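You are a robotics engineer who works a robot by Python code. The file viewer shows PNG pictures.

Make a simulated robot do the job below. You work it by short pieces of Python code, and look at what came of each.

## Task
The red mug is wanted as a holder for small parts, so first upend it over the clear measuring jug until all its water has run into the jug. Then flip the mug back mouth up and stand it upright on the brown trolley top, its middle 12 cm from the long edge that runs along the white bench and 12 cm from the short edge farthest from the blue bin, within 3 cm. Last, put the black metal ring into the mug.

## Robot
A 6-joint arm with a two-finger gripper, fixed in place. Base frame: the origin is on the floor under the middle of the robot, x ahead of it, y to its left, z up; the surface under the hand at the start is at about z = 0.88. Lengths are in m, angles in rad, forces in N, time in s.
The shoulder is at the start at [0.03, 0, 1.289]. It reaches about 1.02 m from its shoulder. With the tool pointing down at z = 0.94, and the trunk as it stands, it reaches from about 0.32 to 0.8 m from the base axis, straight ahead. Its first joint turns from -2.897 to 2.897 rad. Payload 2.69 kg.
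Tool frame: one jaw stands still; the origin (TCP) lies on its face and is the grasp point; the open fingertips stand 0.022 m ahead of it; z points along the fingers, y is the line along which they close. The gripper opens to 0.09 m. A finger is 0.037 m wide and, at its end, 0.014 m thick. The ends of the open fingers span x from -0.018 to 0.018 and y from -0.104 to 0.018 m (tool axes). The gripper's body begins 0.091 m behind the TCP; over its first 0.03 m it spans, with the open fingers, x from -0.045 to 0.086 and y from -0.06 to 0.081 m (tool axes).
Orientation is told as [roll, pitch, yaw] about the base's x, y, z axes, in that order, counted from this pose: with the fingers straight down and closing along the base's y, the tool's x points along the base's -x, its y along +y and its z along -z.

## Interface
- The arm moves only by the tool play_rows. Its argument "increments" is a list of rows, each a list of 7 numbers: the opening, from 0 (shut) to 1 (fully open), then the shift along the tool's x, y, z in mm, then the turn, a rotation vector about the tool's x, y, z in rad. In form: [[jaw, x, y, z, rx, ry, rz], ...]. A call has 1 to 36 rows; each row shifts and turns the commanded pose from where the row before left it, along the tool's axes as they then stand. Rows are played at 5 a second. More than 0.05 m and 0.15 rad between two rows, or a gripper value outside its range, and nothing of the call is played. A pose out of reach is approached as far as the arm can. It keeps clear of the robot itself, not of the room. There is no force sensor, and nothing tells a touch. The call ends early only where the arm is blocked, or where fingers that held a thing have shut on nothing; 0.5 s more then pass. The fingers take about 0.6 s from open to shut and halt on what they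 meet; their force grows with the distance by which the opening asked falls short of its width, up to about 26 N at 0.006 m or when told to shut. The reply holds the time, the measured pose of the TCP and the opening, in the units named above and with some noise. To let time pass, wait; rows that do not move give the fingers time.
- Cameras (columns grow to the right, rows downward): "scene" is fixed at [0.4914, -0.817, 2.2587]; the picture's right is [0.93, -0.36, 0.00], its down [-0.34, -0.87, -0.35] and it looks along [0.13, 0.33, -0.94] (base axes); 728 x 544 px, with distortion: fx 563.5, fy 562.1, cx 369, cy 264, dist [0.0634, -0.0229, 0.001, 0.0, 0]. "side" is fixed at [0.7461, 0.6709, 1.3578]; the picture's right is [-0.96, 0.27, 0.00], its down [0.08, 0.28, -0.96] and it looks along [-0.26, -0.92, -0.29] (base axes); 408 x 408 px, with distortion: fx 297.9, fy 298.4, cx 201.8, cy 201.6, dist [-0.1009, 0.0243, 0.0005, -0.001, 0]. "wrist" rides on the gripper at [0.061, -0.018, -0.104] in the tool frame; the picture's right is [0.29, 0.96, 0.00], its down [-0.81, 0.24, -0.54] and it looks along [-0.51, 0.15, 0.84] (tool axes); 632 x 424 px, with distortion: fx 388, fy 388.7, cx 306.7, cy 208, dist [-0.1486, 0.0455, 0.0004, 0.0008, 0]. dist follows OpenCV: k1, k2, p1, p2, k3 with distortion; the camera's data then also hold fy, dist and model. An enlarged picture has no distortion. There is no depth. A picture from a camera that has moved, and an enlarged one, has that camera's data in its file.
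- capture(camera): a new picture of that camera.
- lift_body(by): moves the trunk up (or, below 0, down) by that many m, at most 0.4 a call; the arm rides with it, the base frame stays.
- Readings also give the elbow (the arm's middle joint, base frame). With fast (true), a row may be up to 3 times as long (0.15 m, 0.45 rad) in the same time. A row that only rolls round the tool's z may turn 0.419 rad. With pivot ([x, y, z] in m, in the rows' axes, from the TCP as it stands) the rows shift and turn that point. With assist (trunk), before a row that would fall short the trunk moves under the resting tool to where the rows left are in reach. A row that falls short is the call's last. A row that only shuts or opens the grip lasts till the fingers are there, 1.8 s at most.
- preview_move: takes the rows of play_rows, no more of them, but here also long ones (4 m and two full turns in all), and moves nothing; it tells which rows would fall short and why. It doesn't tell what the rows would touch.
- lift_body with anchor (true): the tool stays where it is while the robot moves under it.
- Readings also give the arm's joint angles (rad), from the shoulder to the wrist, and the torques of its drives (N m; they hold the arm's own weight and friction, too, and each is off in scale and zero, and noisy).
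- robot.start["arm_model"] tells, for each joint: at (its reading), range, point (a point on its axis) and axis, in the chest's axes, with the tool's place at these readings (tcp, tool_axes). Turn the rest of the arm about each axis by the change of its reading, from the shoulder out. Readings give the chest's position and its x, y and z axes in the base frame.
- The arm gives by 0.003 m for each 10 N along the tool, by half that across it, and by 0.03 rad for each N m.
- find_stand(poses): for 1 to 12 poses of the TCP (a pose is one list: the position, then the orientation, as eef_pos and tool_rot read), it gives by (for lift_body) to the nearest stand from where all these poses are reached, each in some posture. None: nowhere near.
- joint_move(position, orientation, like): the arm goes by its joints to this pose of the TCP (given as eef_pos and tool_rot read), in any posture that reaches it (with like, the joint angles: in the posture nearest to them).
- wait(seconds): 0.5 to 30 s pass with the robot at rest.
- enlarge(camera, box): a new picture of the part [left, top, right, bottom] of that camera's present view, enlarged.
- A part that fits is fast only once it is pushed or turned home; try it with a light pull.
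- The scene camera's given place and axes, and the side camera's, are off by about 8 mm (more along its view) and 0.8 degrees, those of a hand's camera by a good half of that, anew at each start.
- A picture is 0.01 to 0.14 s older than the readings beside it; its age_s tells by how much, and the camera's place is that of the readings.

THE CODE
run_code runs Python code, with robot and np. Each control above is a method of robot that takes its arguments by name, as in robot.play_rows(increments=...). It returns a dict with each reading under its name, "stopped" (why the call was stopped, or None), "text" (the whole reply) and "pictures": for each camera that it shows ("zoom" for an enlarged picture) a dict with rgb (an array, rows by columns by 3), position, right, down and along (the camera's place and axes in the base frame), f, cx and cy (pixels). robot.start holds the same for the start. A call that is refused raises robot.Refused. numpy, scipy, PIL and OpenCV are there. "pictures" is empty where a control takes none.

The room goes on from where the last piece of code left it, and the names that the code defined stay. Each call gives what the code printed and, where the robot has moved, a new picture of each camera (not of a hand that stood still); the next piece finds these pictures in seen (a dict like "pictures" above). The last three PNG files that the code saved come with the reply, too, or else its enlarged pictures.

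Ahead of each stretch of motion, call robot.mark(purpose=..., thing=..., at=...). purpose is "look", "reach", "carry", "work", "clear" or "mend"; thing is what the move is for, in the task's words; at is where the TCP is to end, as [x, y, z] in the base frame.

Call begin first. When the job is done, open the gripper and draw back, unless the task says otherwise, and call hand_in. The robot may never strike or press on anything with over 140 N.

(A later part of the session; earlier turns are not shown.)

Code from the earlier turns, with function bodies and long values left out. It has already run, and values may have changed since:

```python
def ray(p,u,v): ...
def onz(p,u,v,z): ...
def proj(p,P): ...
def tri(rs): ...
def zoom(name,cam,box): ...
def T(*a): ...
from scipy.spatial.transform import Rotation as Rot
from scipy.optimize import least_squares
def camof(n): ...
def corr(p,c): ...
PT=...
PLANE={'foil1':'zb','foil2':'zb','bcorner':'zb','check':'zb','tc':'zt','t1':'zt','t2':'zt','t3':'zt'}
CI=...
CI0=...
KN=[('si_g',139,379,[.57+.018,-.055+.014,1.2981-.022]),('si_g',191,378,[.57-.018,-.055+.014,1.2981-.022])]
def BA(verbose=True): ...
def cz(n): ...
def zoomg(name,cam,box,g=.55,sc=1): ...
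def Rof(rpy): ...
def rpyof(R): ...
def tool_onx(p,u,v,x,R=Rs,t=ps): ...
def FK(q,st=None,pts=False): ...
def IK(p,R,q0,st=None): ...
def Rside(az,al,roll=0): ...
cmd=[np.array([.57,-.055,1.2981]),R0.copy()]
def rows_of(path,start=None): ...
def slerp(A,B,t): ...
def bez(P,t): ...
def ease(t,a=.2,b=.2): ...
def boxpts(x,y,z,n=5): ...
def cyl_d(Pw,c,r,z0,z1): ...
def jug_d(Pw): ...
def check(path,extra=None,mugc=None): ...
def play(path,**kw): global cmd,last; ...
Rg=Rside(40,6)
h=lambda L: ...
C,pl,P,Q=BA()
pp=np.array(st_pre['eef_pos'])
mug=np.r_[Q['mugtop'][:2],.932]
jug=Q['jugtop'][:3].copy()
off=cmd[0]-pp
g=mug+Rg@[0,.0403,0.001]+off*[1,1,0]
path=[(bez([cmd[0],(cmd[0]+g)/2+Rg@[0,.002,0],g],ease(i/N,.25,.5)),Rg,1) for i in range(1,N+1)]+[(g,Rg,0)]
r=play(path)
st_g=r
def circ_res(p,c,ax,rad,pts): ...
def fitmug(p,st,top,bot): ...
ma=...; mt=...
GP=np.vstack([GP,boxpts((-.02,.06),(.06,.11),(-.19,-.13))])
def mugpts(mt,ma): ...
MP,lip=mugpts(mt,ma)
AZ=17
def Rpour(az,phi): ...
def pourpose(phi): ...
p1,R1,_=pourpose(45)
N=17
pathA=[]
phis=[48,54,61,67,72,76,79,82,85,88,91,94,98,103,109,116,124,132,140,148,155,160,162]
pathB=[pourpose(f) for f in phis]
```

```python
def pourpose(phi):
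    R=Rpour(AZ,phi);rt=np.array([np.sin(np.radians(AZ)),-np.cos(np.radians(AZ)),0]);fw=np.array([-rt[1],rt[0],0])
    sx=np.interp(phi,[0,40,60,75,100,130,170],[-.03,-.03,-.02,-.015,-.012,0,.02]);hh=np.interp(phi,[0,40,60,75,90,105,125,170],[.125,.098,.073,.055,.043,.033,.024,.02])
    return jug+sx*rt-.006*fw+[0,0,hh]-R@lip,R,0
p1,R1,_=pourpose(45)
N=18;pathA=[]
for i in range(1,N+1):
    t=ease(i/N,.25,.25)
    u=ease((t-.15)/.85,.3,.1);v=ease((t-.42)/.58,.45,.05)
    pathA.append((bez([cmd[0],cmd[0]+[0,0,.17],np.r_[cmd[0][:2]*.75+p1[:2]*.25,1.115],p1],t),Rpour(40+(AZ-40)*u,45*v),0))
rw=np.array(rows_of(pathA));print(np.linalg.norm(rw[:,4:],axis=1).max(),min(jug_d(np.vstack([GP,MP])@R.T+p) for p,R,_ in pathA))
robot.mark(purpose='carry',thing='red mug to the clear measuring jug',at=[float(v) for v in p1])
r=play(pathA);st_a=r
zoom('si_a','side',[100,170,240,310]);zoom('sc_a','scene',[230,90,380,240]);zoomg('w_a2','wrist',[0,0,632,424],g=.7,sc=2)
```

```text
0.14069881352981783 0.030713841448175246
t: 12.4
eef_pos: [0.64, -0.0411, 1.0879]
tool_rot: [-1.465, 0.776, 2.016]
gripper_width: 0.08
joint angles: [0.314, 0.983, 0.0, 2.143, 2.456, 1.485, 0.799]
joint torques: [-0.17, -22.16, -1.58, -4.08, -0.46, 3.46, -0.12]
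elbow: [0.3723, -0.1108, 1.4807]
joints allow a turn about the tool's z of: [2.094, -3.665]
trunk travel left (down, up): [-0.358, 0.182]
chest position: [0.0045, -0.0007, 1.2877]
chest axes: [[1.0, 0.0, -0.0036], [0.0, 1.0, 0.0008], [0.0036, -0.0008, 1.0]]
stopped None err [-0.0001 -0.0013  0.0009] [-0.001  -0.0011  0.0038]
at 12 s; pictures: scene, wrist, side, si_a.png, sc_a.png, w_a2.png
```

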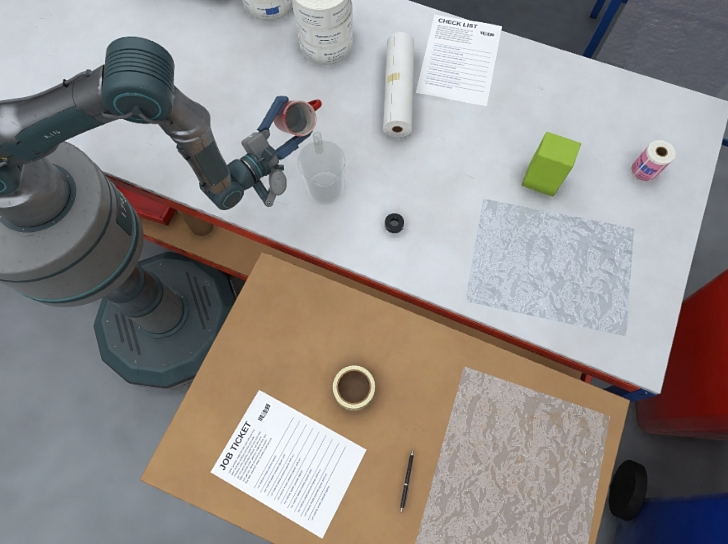

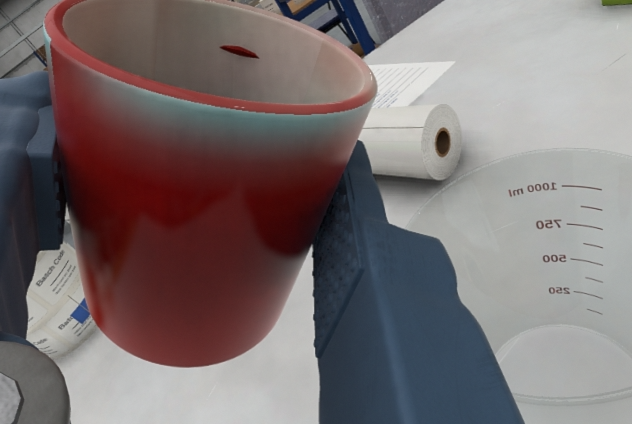

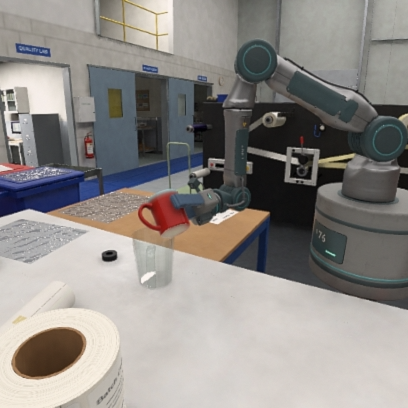

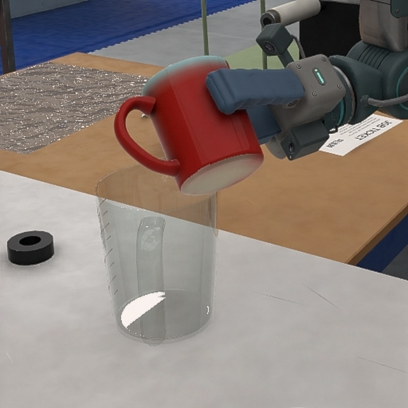

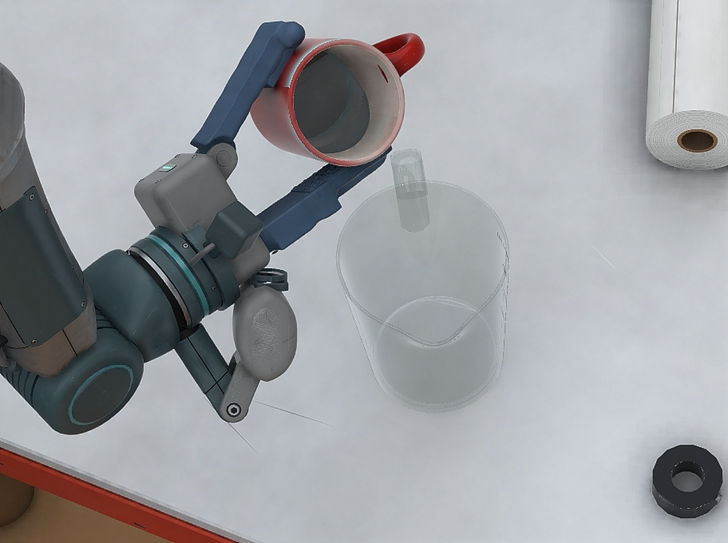

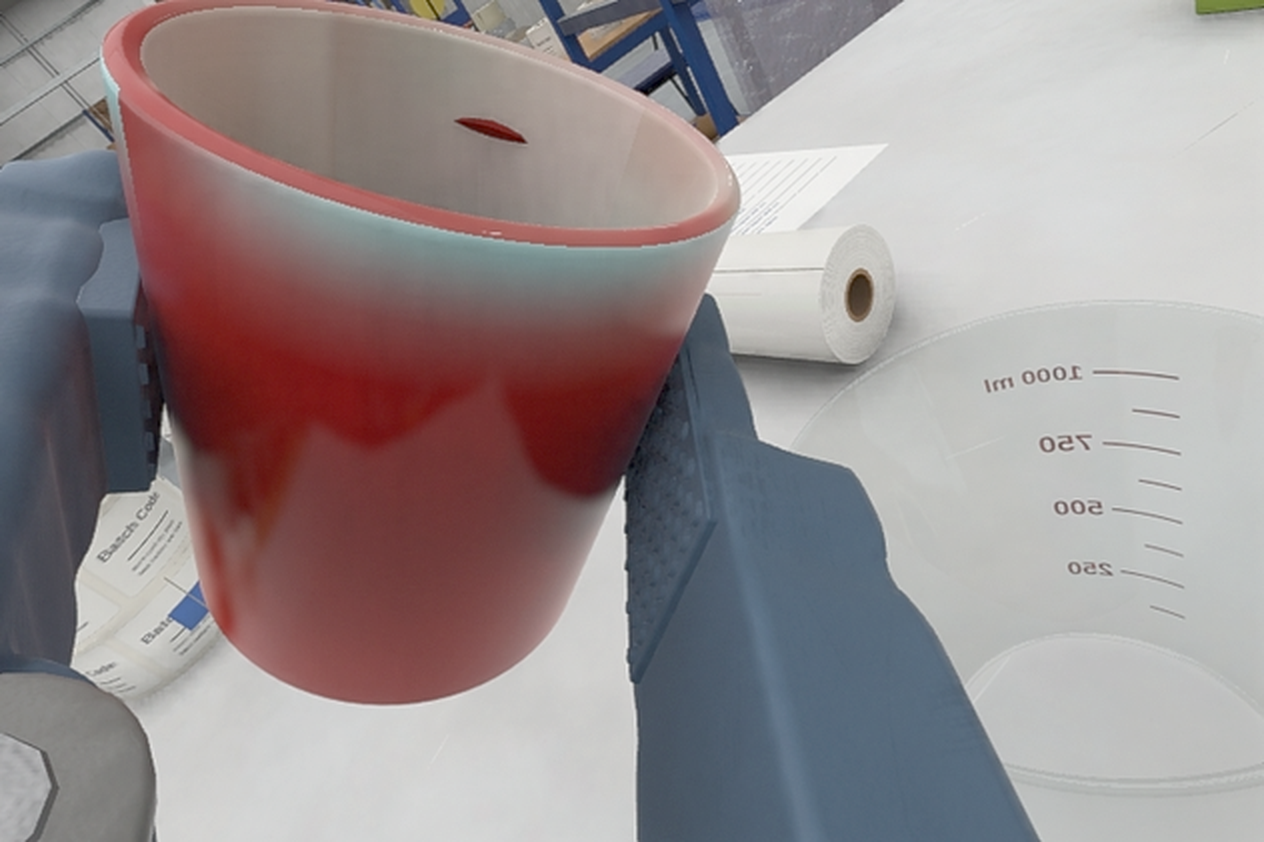

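```python
CI['jugtop'].append(('w_a2',h([(792,445),(850,383),(920,340),(1000,314),(1110,300),(1200,305),(1260,317)])))
PT['roll'].append(('w_a2',430,147.5));PT['check'].append(('w_a2',444,72))
C,pl,P,Q=BA(False);print(Q,jug,C['wrist'],pl)
jug=Q['jugtop'][:3].copy()
phis=[48,54,61,67,72,75.5,78.5,81,83.5,86,88.5,91,94,98,103,109,116,124,132,140,148,155,160,163,163,163,163]
pathB=[pourpose(f) for f in phis]
print(min(jug_d(np.vstack([GP,MP])@R.T+p) for p,R,_ in pathB));print(robot.preview_move(increments=rows_of(pathB))['text'])
```

```text
{'mugtop': array([0.5508, 0.1414, 0.9743, 0.0396]), 'mugbot': array([0.5509, 0.1413, 0.8822, 0.0373]), 'jugtop': array([ 0.6665, -0.0932,  1.0252,  0.0594]), 'jugbot': array([ 0.6665, -0.0934,  0.8815,  0.0494]), 'ringtop': array([ 0.7995, -0.2648,  0.8985,  0.0259])} [ 0.6658 -0.0929  1.0257] [-0.0047 -0.0007  0.0017  0.0041 -0.0055  0.0092] {'zb': np.float64(0.8800267259577993), 'zt': np.float64(0.8483909040785605)}
0.011531709383894372
every row is in reach
at 12 s; pictures: scene, wrist, side
```

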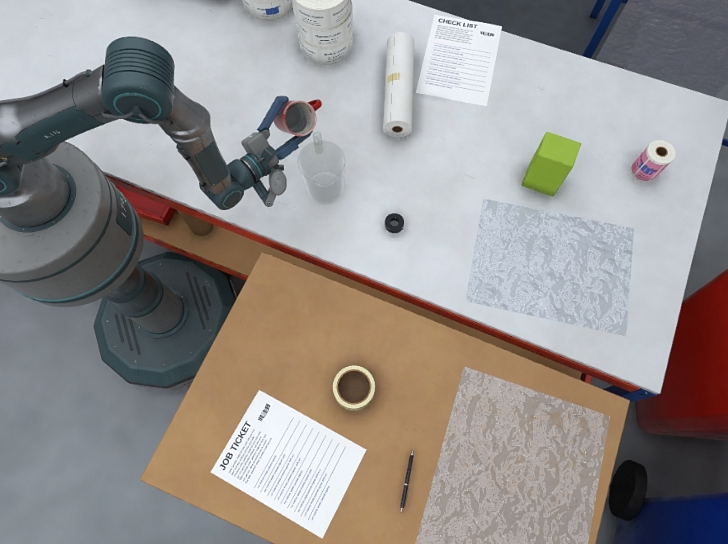

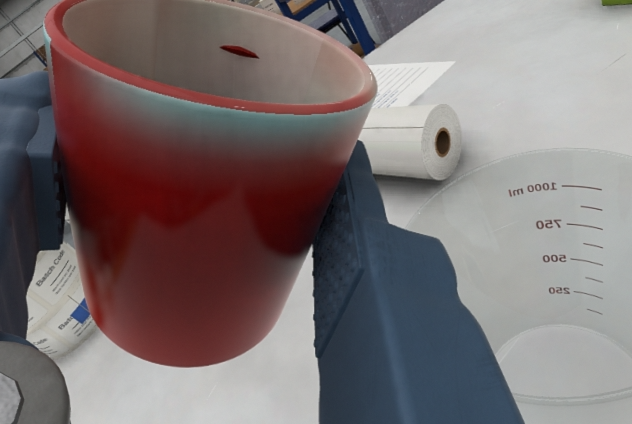

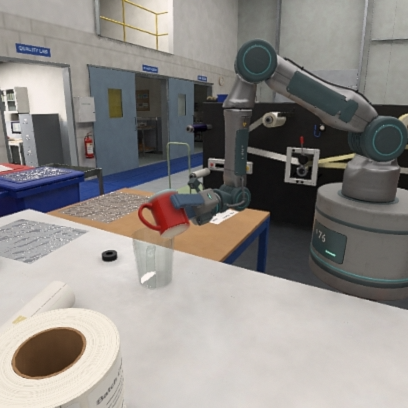

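```python
robot.mark(purpose='work',thing='upend the red mug over the clear measuring jug',at=[float(v) for v in pathB[-1][0]])
r=play(pathB);st_b=r
zoom('si_b','side',[90,170,230,310]);zoom('sc_b2','scene',[230,90,380,240]);zoomg('w_b2','wrist',[0,0,632,424],g=.8,sc=2)
```

```text
t: 17.9
eef_pos: [0.6579, -0.0989, 1.0901]
tool_rot: [-1.902, -1.256, 2.218]
gripper_width: 0.0799
joint angles: [0.412, 1.096, 0.0, 1.997, 2.402, 1.637, 2.875]
joint torques: [0.22, -23.11, -1.49, -4.36, -0.43, 3.24, -0.38]
elbow: [0.3777, -0.151, 1.4386]
joints allow a turn about the tool's z of: [0.0, -5.76]
trunk travel left (down, up): [-0.358, 0.182]
chest position: [0.0046, -0.0012, 1.2877]
chest axes: [[1.0, 0.0, -0.0036], [0.0, 1.0, 0.0012], [0.0036, -0.0012, 1.0]]
stopped None err [-0.0011  0.0008  0.0028] [-0.0034 -0.0018 -0.0001]
at 18 s; pictures: scene, wrist, side, si_b.png, sc_b2.png, w_b2.png
```

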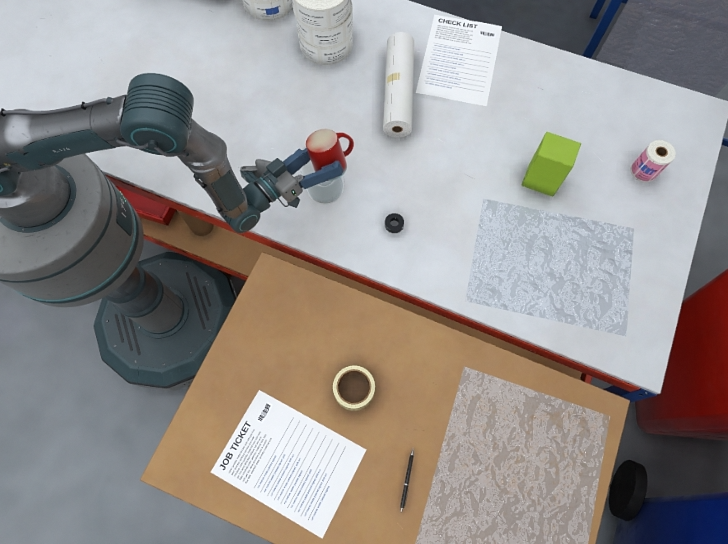

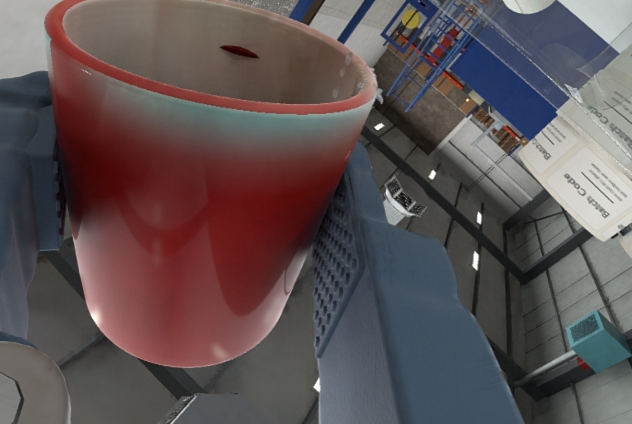

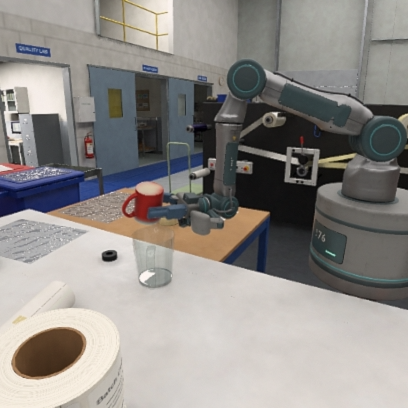

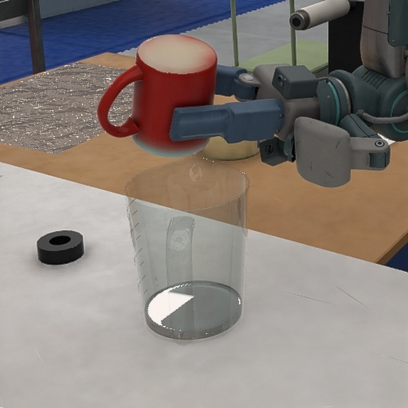

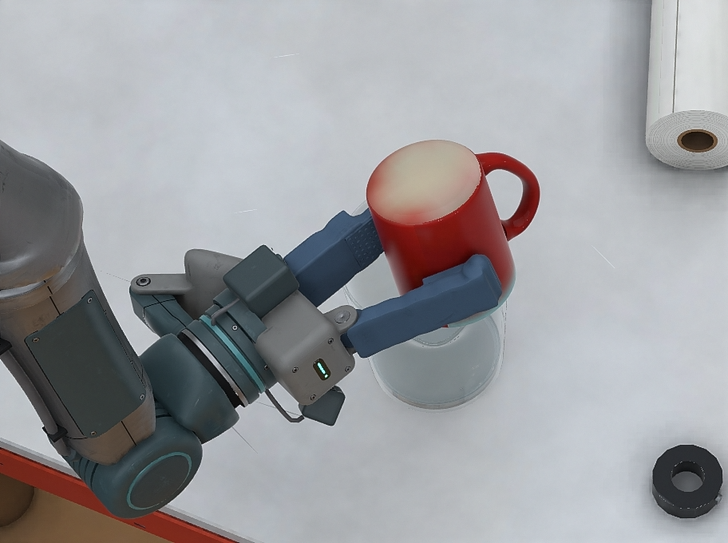

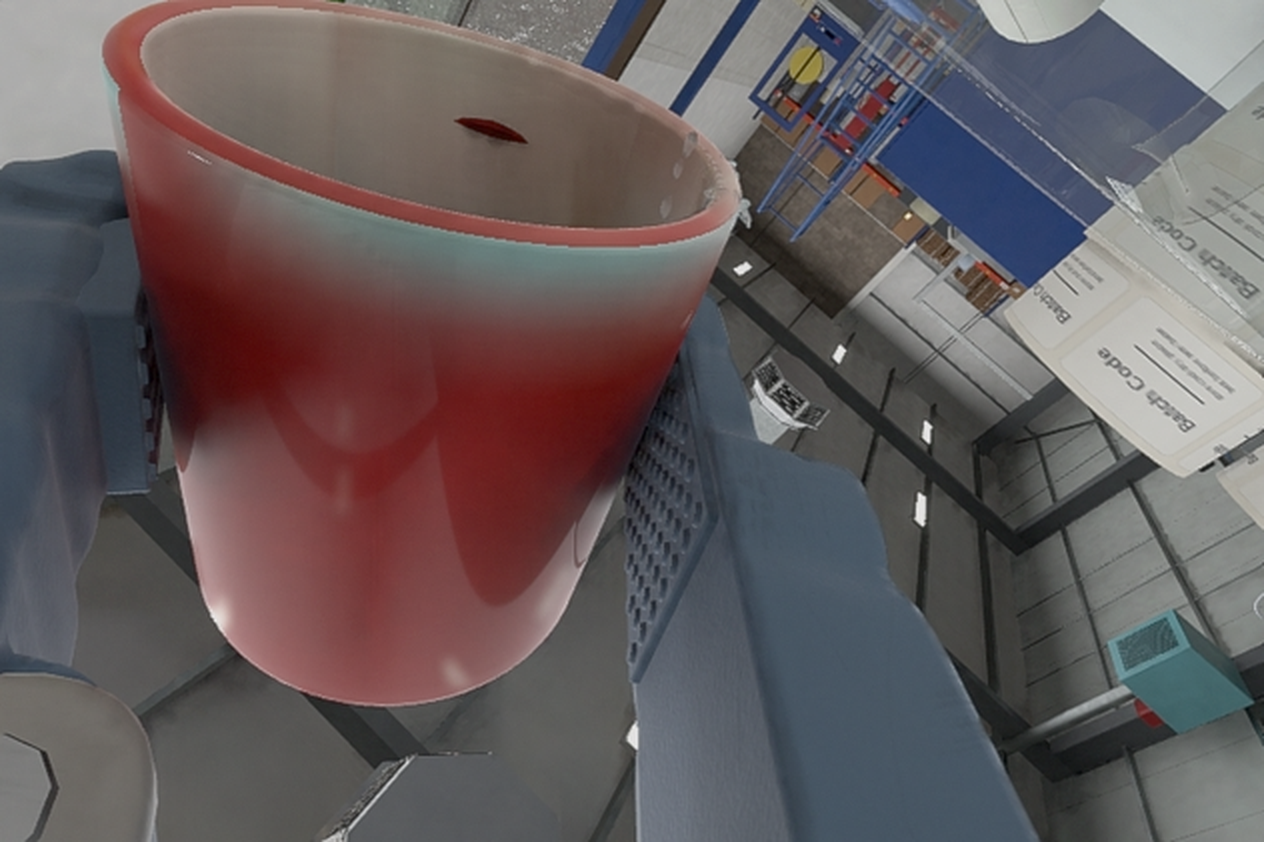

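```python
zoomg('w_d1','wrist',[280,20,430,130],g=.8)
r=robot.wait(seconds=1.5);last=r;print(r['t'])
zoomg('w_d2','wrist',[280,20,430,130],g=.8)
```

```text
19.4
at 19 s; pictures: scene, wrist, side, w_d1.png, w_d2.png
```

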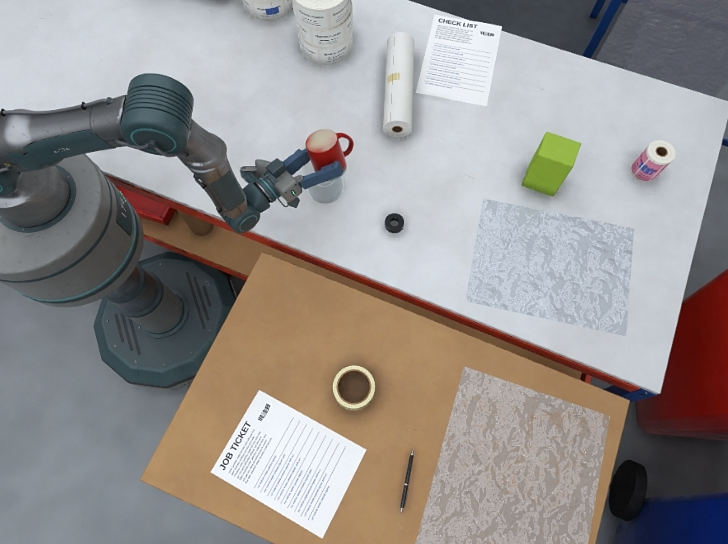

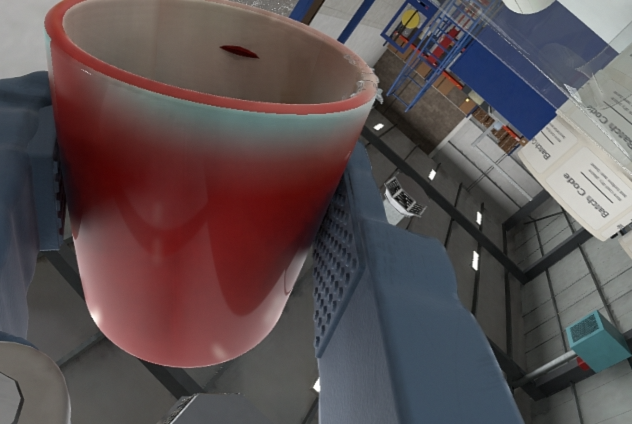

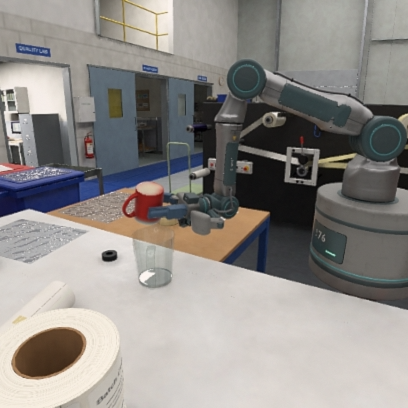

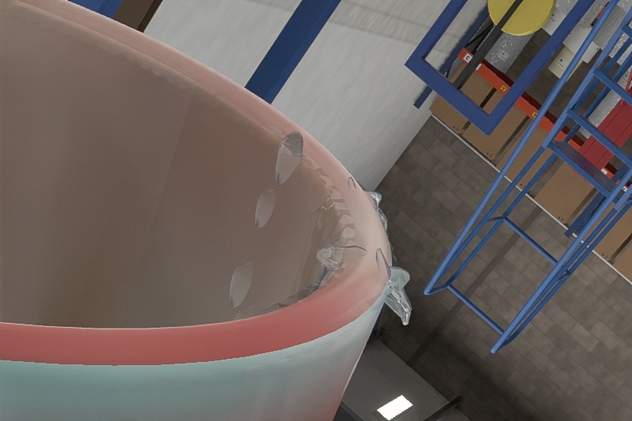

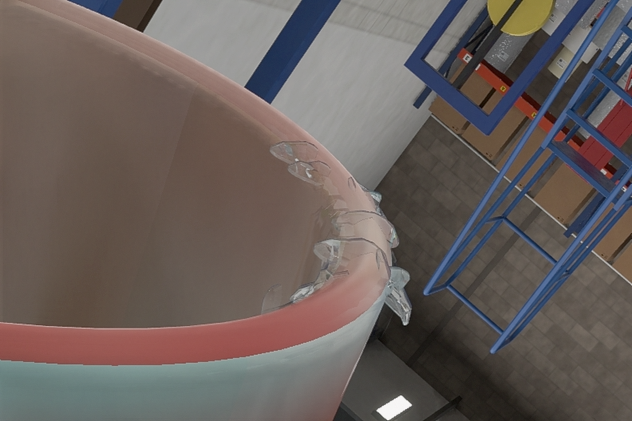

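```python
r=robot.wait(seconds=1.5);last=r;print(r['t'])
zoomg('w_d3','wrist',[280,20,430,130],g=.8)
zoom('sc_t2','scene',[225,235,346,325])
zt=pl['zt']
A=onz(cz('sctr'),348,58,zt);B=onz(cz('sctr'),133,467,zt);D=onz(cz('sc_c'),487,459,zt)
el=(D-A)/np.linalg.norm(D-A);es=(B-A)/np.linalg.norm(B-A)
print(A,B,D,el,es,el@es,np.linalg.norm(D-A),np.linalg.norm(B-A));tg=A+.12*el+.12*es;print(tg)
for n,u,v in [('w_d',40,249),('w_d',355,0)]: print((onz(cz(n),u,v,zt)-A)@es)
print((onz(cz('sitr'),184,283,zt)-A)@el)
```

```text
20.9
[ 0.4476 -0.1947  0.8484] [ 0.0169 -0.6285  0.8484] [ 1.1524 -0.8958  0.8484] [ 0.709  -0.7053  0.    ] [-0.7045 -0.7097  0.    ] 0.001077361022044802 0.9941305824258058 0.6113403108792982
[ 0.4482 -0.3645  0.8484]
0.0018864703115843077
0.002125000603447952
-0.0018961517409814635
at 21 s; pictures: scene, wrist, side, w_d3.png, sc_t2.png
```

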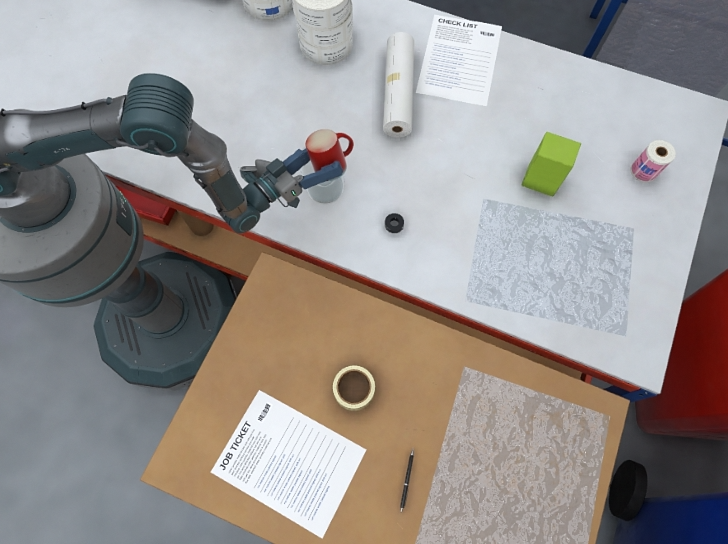

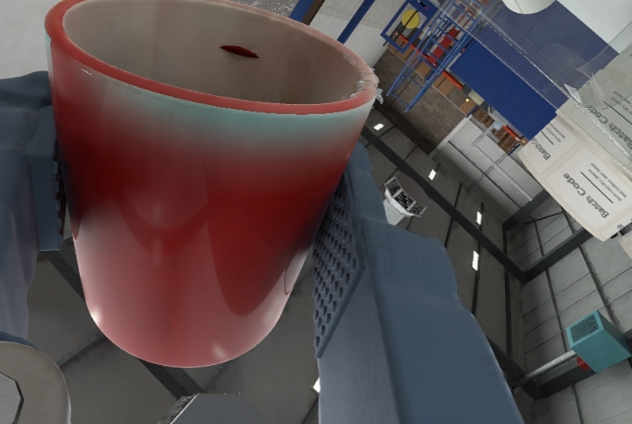

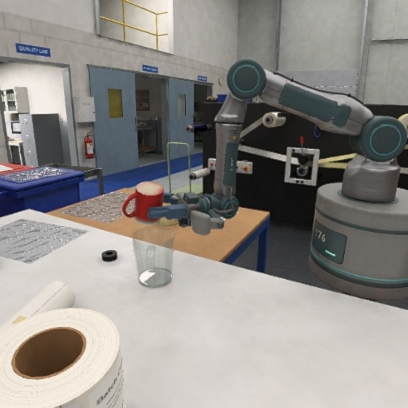

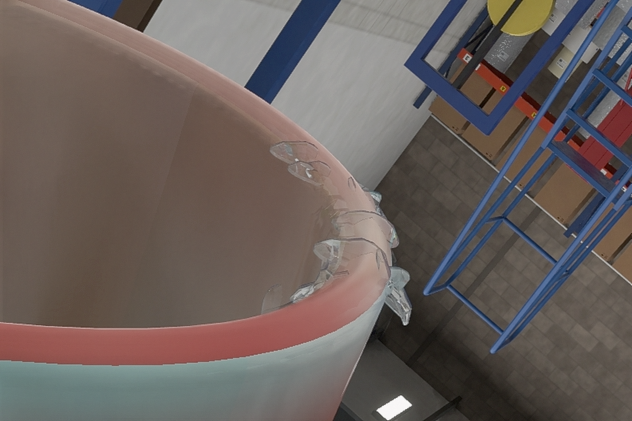

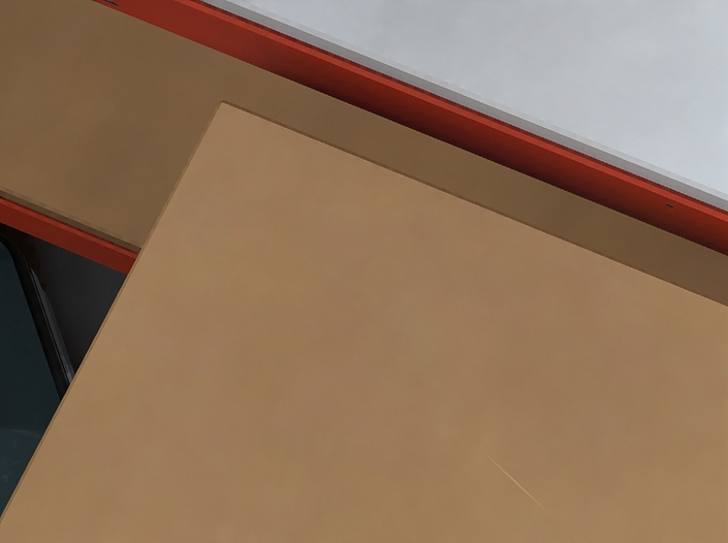

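```python
from scipy.interpolate import PchipInterpolator, CubicSpline
AZT=-15;Rt=Rside(AZT,6)
mbase=mt-.0943*ma
tg=np.array([.4475,-.3645,zt])
place=tg-Rt@mbase;hover=place+[0,0,.022];print(place)
N=31;pathC=[]
for i in range(1,N+1):
    phi=163*(1-ease(i/24,.12,.2))
    t=ease((i-8)/(N-8),.35,.3)
    az=AZ+(AZT-AZ)*t
    R=Rpour(az,phi)
    pj=pourpose(phi)[0]
    p90=pourpose(100)[0]
    w=ease((i-7)/6,.5,.5)
    base=bez([p90,p90+[-.04,-.04,.085],np.r_[hover[:2]+[.015,.035],1.09],hover],t)
    rise=np.array([0,0,.012])*ease(i/8,.4,.4)*(1-t)
    pathC.append((base+(1-w)*(pj-p90)+rise,R,0))
check(pathC,MP,np.array([0,2,.9]))
print([(round(163*(1-ease((i+1)/24,.12,.2))),((R@lip+p)-jug).round(3).tolist()) for i,(p,R,_) in enumerate(pathC[:16])])
```

```text
[ 0.4348 -0.3992  0.9017]
0 [ 0.659 -0.098  1.088] [0.41 1.11 1.98 2.41 1.63 2.85] e0.000 step 2 0.024 zmin 0.963 jug 0.030 mug 2.062 held: jug 0.021 z 1.046
1 [ 0.657 -0.093  1.088] [0.4  1.1  1.99 2.41 1.63 2.78] e0.000 step 5 0.073 zmin 0.961 jug 0.030 mug 2.059 held: jug 0.022 z 1.047
2 [ 0.655 -0.085  1.088] [0.39 1.1  2.   2.41 1.63 2.65] e0.000 step 8 0.122 zmin 0.958 jug 0.028 mug 2.055 held: jug 0.024 z 1.049
3 [ 0.652 -0.077  1.088] [0.38 1.09 2.02 2.4  1.63 2.5 ] e0.000 step 9 0.141 zmin 0.956 jug 0.027 mug 2.053 held: jug 0.027 z 1.052
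4 [ 0.649 -0.068  1.087] [0.37 1.09 2.03 2.4  1.63 2.36] e0.000 step 9 0.141 zmin 0.953 jug 0.025 mug 2.053 held: jug 0.030 z 1.055
5 [ 0.647 -0.061  1.085] [0.36 1.08 2.04 2.4  1.62 2.21] e0.000 step 8 0.141 zmin 0.950 jug 0.023 mug 2.050 held: jug 0.033 z 1.058
6 [ 0.645 -0.055  1.085] [0.35 1.08 2.05 2.4  1.61 2.07] e0.000 step 7 0.141 zmin 0.950 jug 0.023 mug 2.050 held: jug 0.037 z 1.062
7 [ 0.644 -0.049  1.083] [0.34 1.07 2.06 2.41 1.6  1.92] e0.000 step 6 0.141 zmin 0.952 jug 0.023 mug 2.052 held: jug 0.041 z 1.066
8 [ 0.642 -0.045  1.082] [0.33 1.07 2.07 2.41 1.59 1.78] e0.000 step 5 0.141 zmin 0.958 jug 0.025 mug 2.056 held: jug 0.046 z 1.071
9 [ 0.64  -0.045  1.085] [0.33 1.05 2.09 2.42 1.58 1.64] e0.000 step 3 0.141 zmin 0.970 jug 0.030 mug 2.066 held: jug 0.055 z 1.080
10 [ 0.637 -0.048  1.089] [0.34 1.03 2.11 2.42 1.56 1.5 ] e0.000 step 6 0.142 zmin 0.979 jug 0.037 mug 2.078 held: jug 0.061 z 1.082
11 [ 0.633 -0.054  1.095] [0.35 1.   2.14 2.43 1.55 1.36] e0.000 step 9 0.142 zmin 0.986 jug 0.043 mug 2.075 held: jug 0.063 z 1.081
12 [ 0.627 -0.062  1.101] [0.36 0.98 2.17 2.44 1.53 1.21] e0.000 step 12 0.143 zmin 0.996 jug 0.048 mug 2.073 held: jug 0.063 z 1.080
13 [ 0.618 -0.074  1.107] [0.38 0.95 2.2  2.45 1.53 1.07] e0.000 step 16 0.143 zmin 1.008 jug 0.054 mug 2.074 held: jug 0.059 z 1.079
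14 [ 0.607 -0.091  1.112] [0.42 0.93 2.23 2.46 1.52 0.92] e0.000 step 21 0.144 zmin 1.020 jug 0.060 mug 2.079 held: jug 0.055 z 1.078
15 [ 0.593 -0.113  1.115] [0.46 0.91 2.27 2.45 1.52 0.77] e0.000 step 26 0.145 zmin 1.032 jug 0.062 mug 2.086 held: jug 0.052 z 1.076
16 [ 0.577 -0.14   1.115] [0.53 0.9  2.29 2.44 1.53 0.62] e0.000 step 31 0.146 zmin 1.038 jug 0.066 mug 2.098 held: jug 0.050 z 1.071
17 [ 0.56  -0.169  1.111] [0.59 0.9  2.31 2.42 1.53 0.46] e0.000 step 34 0.146 zmin 1.041 jug 0.081 mug 2.114 held: jug 0.052 z 1.064
18 [ 0.543 -0.199  1.104] [0.67 0.92 2.31 2.39 1.54 0.31] e0.000 step 35 0.146 zmin 1.042 jug 0.100 mug 2.133 held: jug 0.057 z 1.054
19 [ 0.525 -0.23   1.094] [0.74 0.95 2.31 2.37 1.55 0.16] e0.000 step 37 0.137 zmin 1.041 jug 0.115 mug 2.153 held: jug 0.059 z 1.042
20 [ 0.508 -0.26   1.081] [0.82 0.98 2.29 2.34 1.55 0.04] e0.000 step 37 0.109 zmin 1.036 jug 0.120 mug 2.170 held: jug 0.083 z 1.029
21 [ 0.492 -0.29   1.065] [ 0.88  1.03  2.25  2.32  1.56 -0.04] e0.000 step 37 0.082 zmin 1.025 jug 0.135 mug 2.187 held: jug 0.117 z 1.012
22 [ 0.477 -0.317  1.046] [ 0.95  1.08  2.21  2.3   1.56 -0.09] e0.000 step 37 0.057 zmin 1.010 jug 0.156 mug 2.203 held: jug 0.151 z 0.993
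23 [ 0.464 -0.343  1.024] [ 1.    1.13  2.16  2.28  1.56 -0.11] e0.000 step 36 0.039 zmin 0.989 jug 0.177 mug 2.216 held: jug 0.182 z 0.971
24 [ 0.453 -0.363  1.001] [ 1.04  1.2   2.1   2.28  1.57 -0.12] e0.000 step 33 0.034 zmin 0.965 jug 0.193 mug 2.226 held: jug 0.203 z 0.947
25 [ 0.445 -0.378  0.979] [ 1.07  1.25  2.05  2.28  1.57 -0.12] e0.000 step 27 0.029 zmin 0.944 jug 0.206 mug 2.232 held: jug 0.218 z 0.926
26 [ 0.44  -0.387  0.96 ] [ 1.08  1.3   2.01  2.29  1.57 -0.12] e0.000 step 22 0.023 zmin 0.925 jug 0.214 mug 2.234 held: jug 0.228 z 0.907
27 [ 0.437 -0.394  0.945] [ 1.09  1.34  1.97  2.3   1.58 -0.13] e0.000 step 17 0.018 zmin 0.909 jug 0.218 mug 2.235 held: jug 0.234 z 0.891
28 [ 0.436 -0.397  0.933] [ 1.09  1.37  1.95  2.31  1.58 -0.13] e0.000 step 12 0.013 zmin 0.898 jug 0.221 mug 2.235 held: jug 0.237 z 0.880
29 [ 0.435 -0.399  0.926] [ 1.09  1.38  1.93  2.32  1.58 -0.13] e0.000 step 7 0.008 zmin 0.891 jug 0.222 mug 2.235 held: jug 0.239 z 0.873
30 [ 0.435 -0.399  0.924] [ 1.09  1.39  1.93  2.32  1.59 -0.13] e0.000 step 2 0.003 zmin 0.888 jug 0.222 mug 2.235 held: jug 0.239 z 0.870
every row is in reach
[(162, [-0.001, -0.017, 0.021]), (157, [-0.002, -0.015, 0.023]), (150, [-0.003, -0.012, 0.025]), (142, [-0.004, -0.008, 0.028]), (134, [-0.005, -0.004, 0.032]), (126, [-0.006, -0.0, 0.034]), (118, [-0.007, 0.003, 0.039]), (110, [-0.008, 0.006, 0.043]), (102, [-0.01, 0.009, 0.048]), (94, [-0.012, 0.008, 0.057]), (86, [-0.015, 0.004, 0.067]), (78, [-0.02, -0.001, 0.079]), (70, [-0.027, -0.008, 0.091]), (61, [-0.037, -0.018, 0.102]), (53, [-0.05, -0.032, 0.113]), (45, [-0.065, -0.05, 0.12])]
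at 21 s; pictures: scene, wrist, side
```

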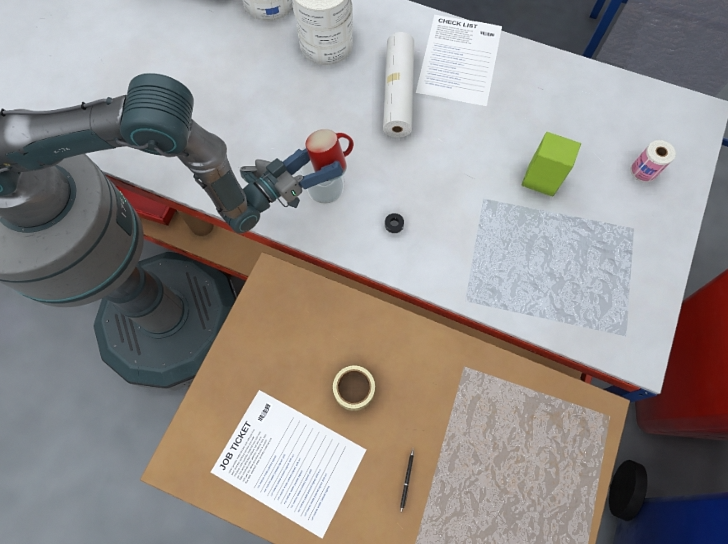

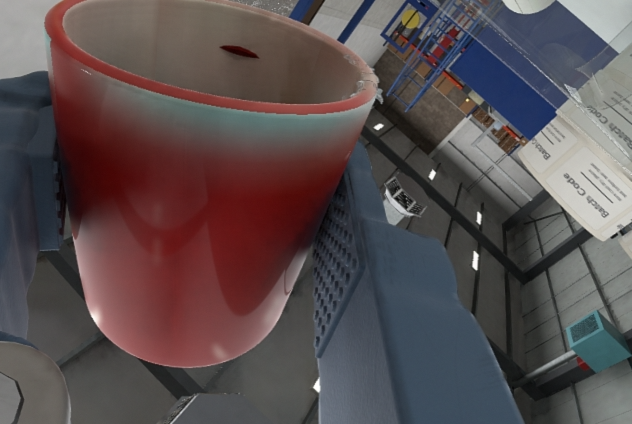

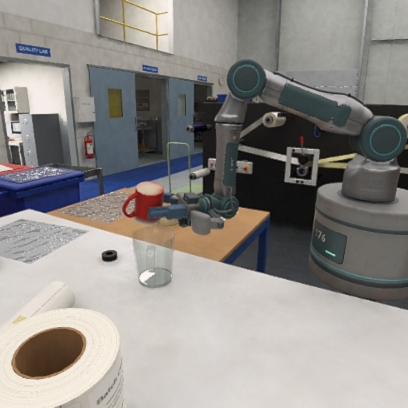

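```python
robot.mark(purpose='carry',thing='red mug, flipped mouth up, to the brown trolley top',at=[float(v) for v in place])
r=play(pathC);st_c=r
zoomg('si_h','side',[130,170,270,310],g=1,sc=2);zoom('sc_h','scene',[180,230,400,420]);zoomg('w_h','wrist',[0,0,632,424],g=.8,sc=2)
```

```text
t: 28.1
eef_pos: [0.4349, -0.3994, 0.9262]
tool_rot: [-0.034, 1.463, 2.845]
gripper_width: 0.0799
joint angles: [1.093, 1.377, 0.0, 1.944, 2.316, 1.588, -0.131]
joint torques: [-0.2, -22.41, -1.43, -2.19, -0.8, 3.07, -0.04]
elbow: [0.2188, -0.3618, 1.33]
joints allow a turn about the tool's z of: [3.142, -2.793]
trunk travel left (down, up): [-0.358, 0.182]
chest position: [0.0027, -0.0035, 1.2881]
chest axes: [[1.0, 0.0, -0.0021], [0.0, 1.0, 0.0028], [0.0021, -0.0028, 1.0]]
stopped None err [ 0.0001 -0.0002  0.0025] [-0.0006 -0.003   0.0037]
at 28 s; pictures: scene, wrist, side, si_h.png, sc_h.png, w_h.png
```

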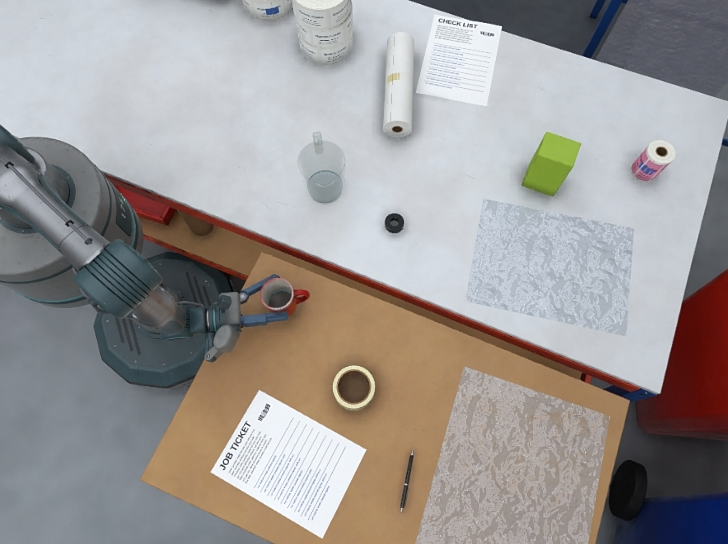

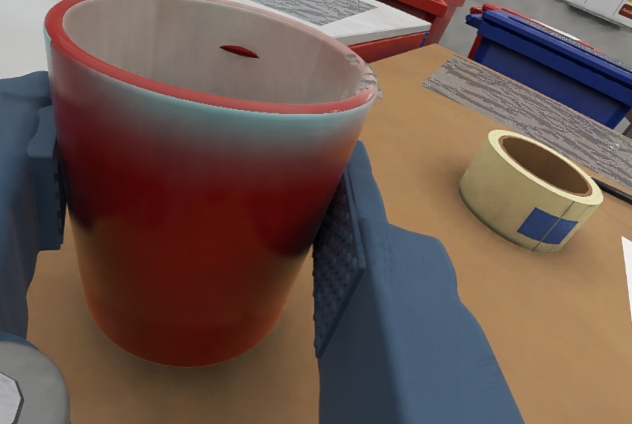

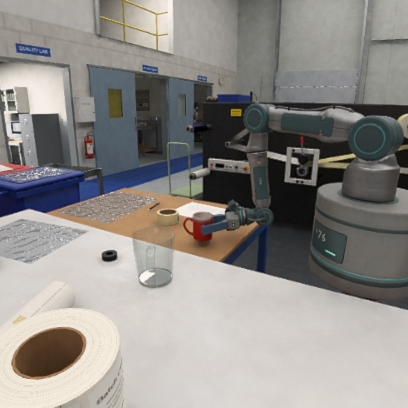

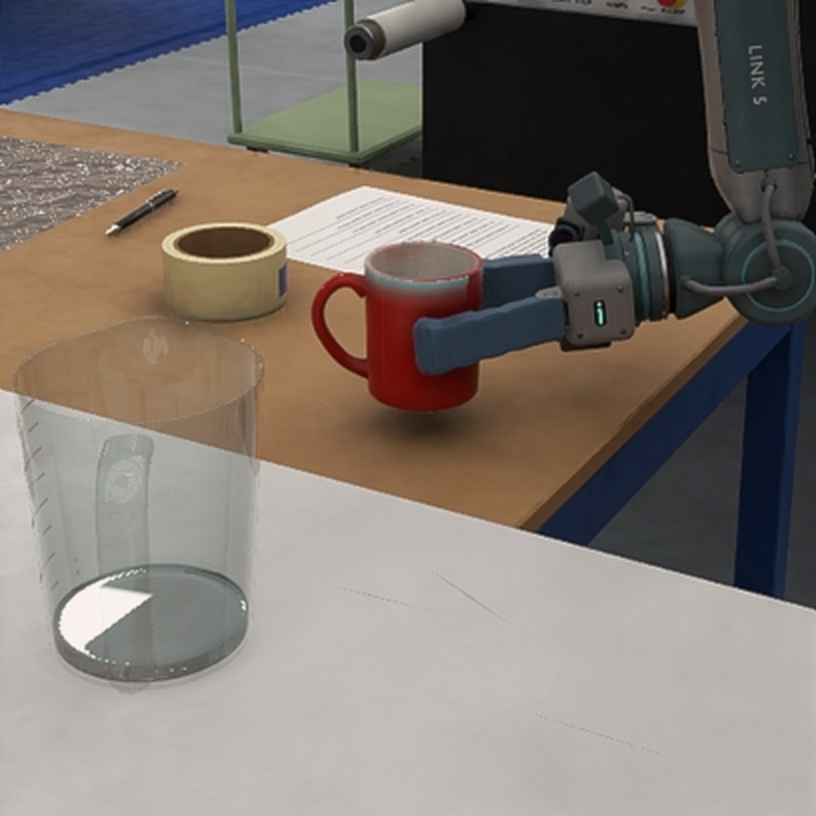

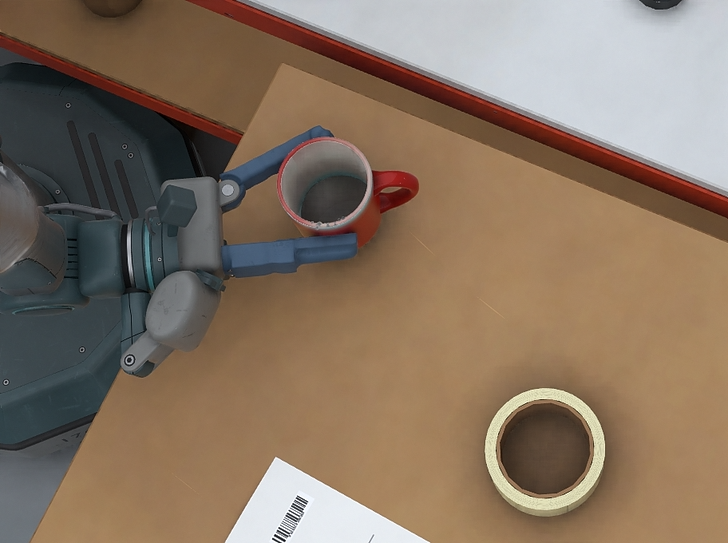

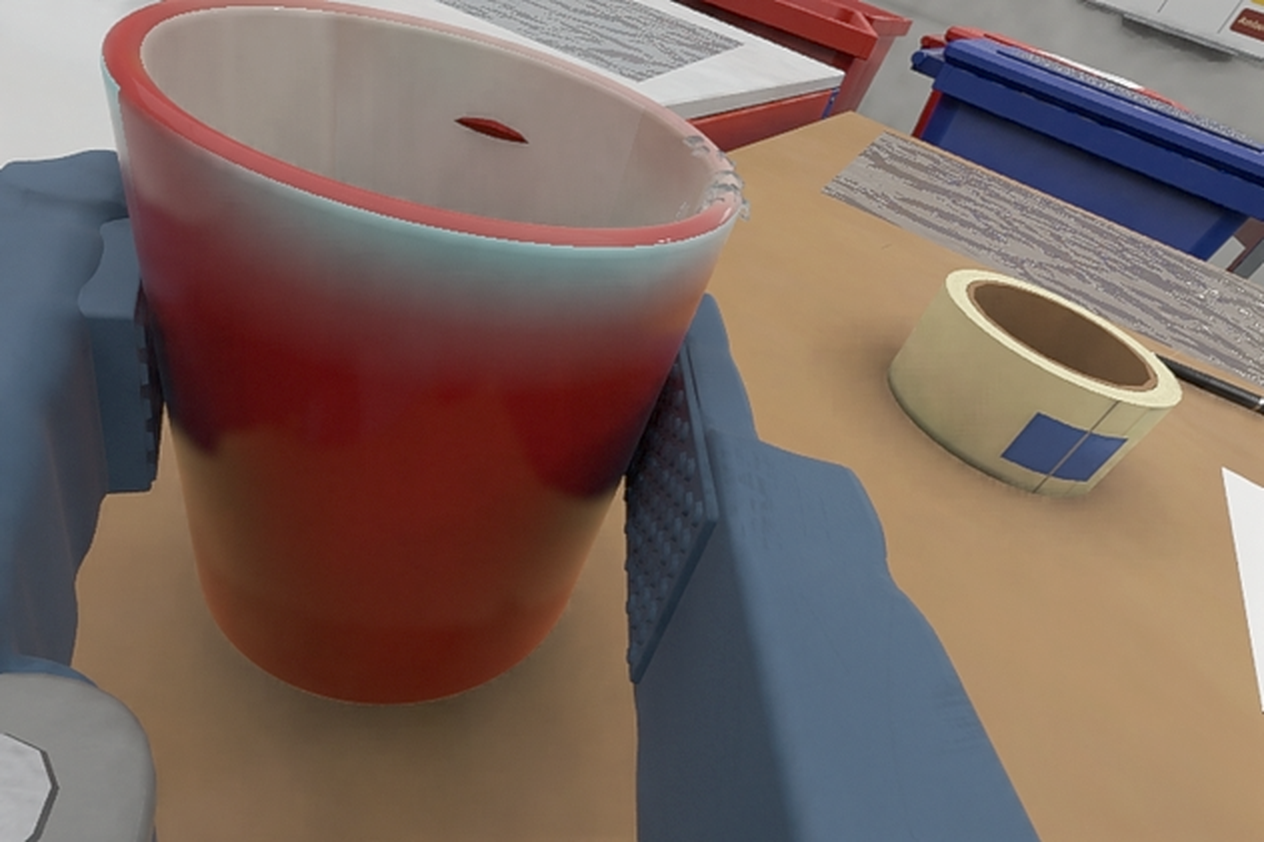

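```python
PT['t4']=[('w_h',611.5,233.5),('sctr',537,418)];PLANE['t4']='zt'
PT['tape'].append(('sc_h',545.5,448.5))
PT['bcorner'].append(('w_h',422,36.5))
PT['tf']=[('w_h',410.5,94.5),('sc_c',148,391)];PLANE['tf']='zt'
CI['tapetop']=[('w_h',h([(946,285),(965,269),(1040,286),(1120,328),(1181,393),(1160,408),(1100,395),(1030,361),(975,322)])),('sc_h',[(485,448),(545,388),(606,449),(546,509),(503,406),(588,406)]),('si_h',h([(162,245),(225,222),(287,240),(225,263)]))];CI0['tapetop']=[.543,-.626,.9,.046]
CI['tapebot']=[('w_h',h([(895,397),(930,436),(980,471),(1035,492),(1070,496)]))];CI0['tapebot']=[.543,-.626,.85,.046]
del CI['tapebot']
Rc=Rof(st_c['tool_rot']);pc=np.array(st_c['eef_pos']);top=Rc@mt+pc
KN+= [('sc_h',325,184,top),('si_h',212,131,top)]
C,pl,P,Q=BA()
print([round(float(np.linalg.norm(onz(cz('w_h'),u,v,pl['zt'])[:2]-Q['tapetop'][:2])),4) for u,v in h([(895,397),(930,436),(980,471),(1035,492),(1070,496)])])
zoomg('sc_in','scene',[220,255,341,345],g=.8,sc=2)
for d in(.075,.08,.085,.09): print(d,np.linalg.norm(onz(cz('sc_h'),335,173,top[2]-d)[:2]-top[:2]))
```

```text
[('scene', 1.3), ('side', 1.1), ('wrist', 2.4), ('knsi_g', 1.8), ('mugtopwmug', 1.1), ('jugtopwjug', 1.2)]
{'scene': array([0.0045, 0.    , 0.001 , 0.0001, 0.0085, 0.0104]), 'side': array([ 0.0053,  0.0041,  0.0035, -0.0043,  0.0013, -0.0019]), 'wrist': array([-0.0047, -0.0008,  0.001 ,  0.0044, -0.0061,  0.0106])}
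{'zb': np.float64(0.8803248969974724), 'zt': np.float64(0.8510883242266476)}
{'ring': array([ 0.7982, -0.2654,  0.899 ]), 'foil1': array([ 1.0536, -0.2857,  0.8804]), 'foil2': array([ 0.8836, -0.5315,  0.8803]), 'bcorner': array([ 1.2109, -0.9057,  0.8804]), 'check': array([ 1.1946, -0.0178,  0.8802]), 'roll': array([ 0.9108, -0.0167,  0.9205]), 'blue': array([0.7239, 0.5037, 0.919 ]), 'lab': array([0.8397, 0.3691, 1.0885]), 'tc': array([ 0.0149, -0.6278,  0.8511]), 't1': array([ 0.3257, -0.5401,  0.851 ]), 't2': array([ 0.1652, -0.6769,  0.851 ]), 't3': array([ 0.3573, -0.9006,  0.8511]), 'tape': array([ 0.5411, -0.627 ,  0.901 ]), 'spout': array([ 0.6499, -0.163 ,  1.0266]), 'g1': array([ 1.1634, -0.2864,  1.04  ]), 'g2': array([ 1.2165, -0.236 ,  1.0396]), 'hmark': array([0.5758, 0.1665, 0.9607]), 'ftip': array([0.544 , 0.0714, 0.9547]), 'fstep': array([0.5163, 0.0227, 0.9615]), 'fpadb': array([0.4936, 0.0294, 0.9603]), 't4': array([ 0.5157, -0.7666,  0.8511]), 'tf': array([ 0.8156, -0.6769,  0.8513])}
{'mugtop': array([0.5505, 0.1413, 0.9749, 0.0397]), 'mugbot': array([0.5506, 0.1412, 0.8827, 0.0372]), 'jugtop': array([ 0.6659, -0.0935,  1.0257,  0.0594]), 'jugbot': array([ 0.6658, -0.0937,  0.882 ,  0.0494]), 'ringtop': array([ 0.7984, -0.2652,  0.8991,  0.0259]), 'tapetop': array([ 0.5409, -0.6266,  0.9006,  0.0501])}
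sd {'mugtop': array([0.0009, 0.0007, 0.0009, 0.0002]), 'mugbot': array([0.0009, 0.0007, 0.0014, 0.0007]), 'jugtop': array([0.0009, 0.0006, 0.001 , 0.0003]), 'jugbot': array([0.001 , 0.0007, 0.0016, 0.0008]), 'ringtop': array([0.0012, 0.0009, 0.0013, 0.0002]), 'tapetop': array([0.0015, 0.0019, 0.0012, 0.0007])} {'zb': np.float64(0.001424054178180672), 'zt': np.float64(0.001674396968382004)}
[0.0497, 0.0498, 0.051, 0.0501, 0.0501]
0.075 0.03393193795367667
0.08 0.035618679092504504
0.085 0.037314978119499555
0.09 0.039019588524020744
at 28 s; pictures: sc_in.png
```

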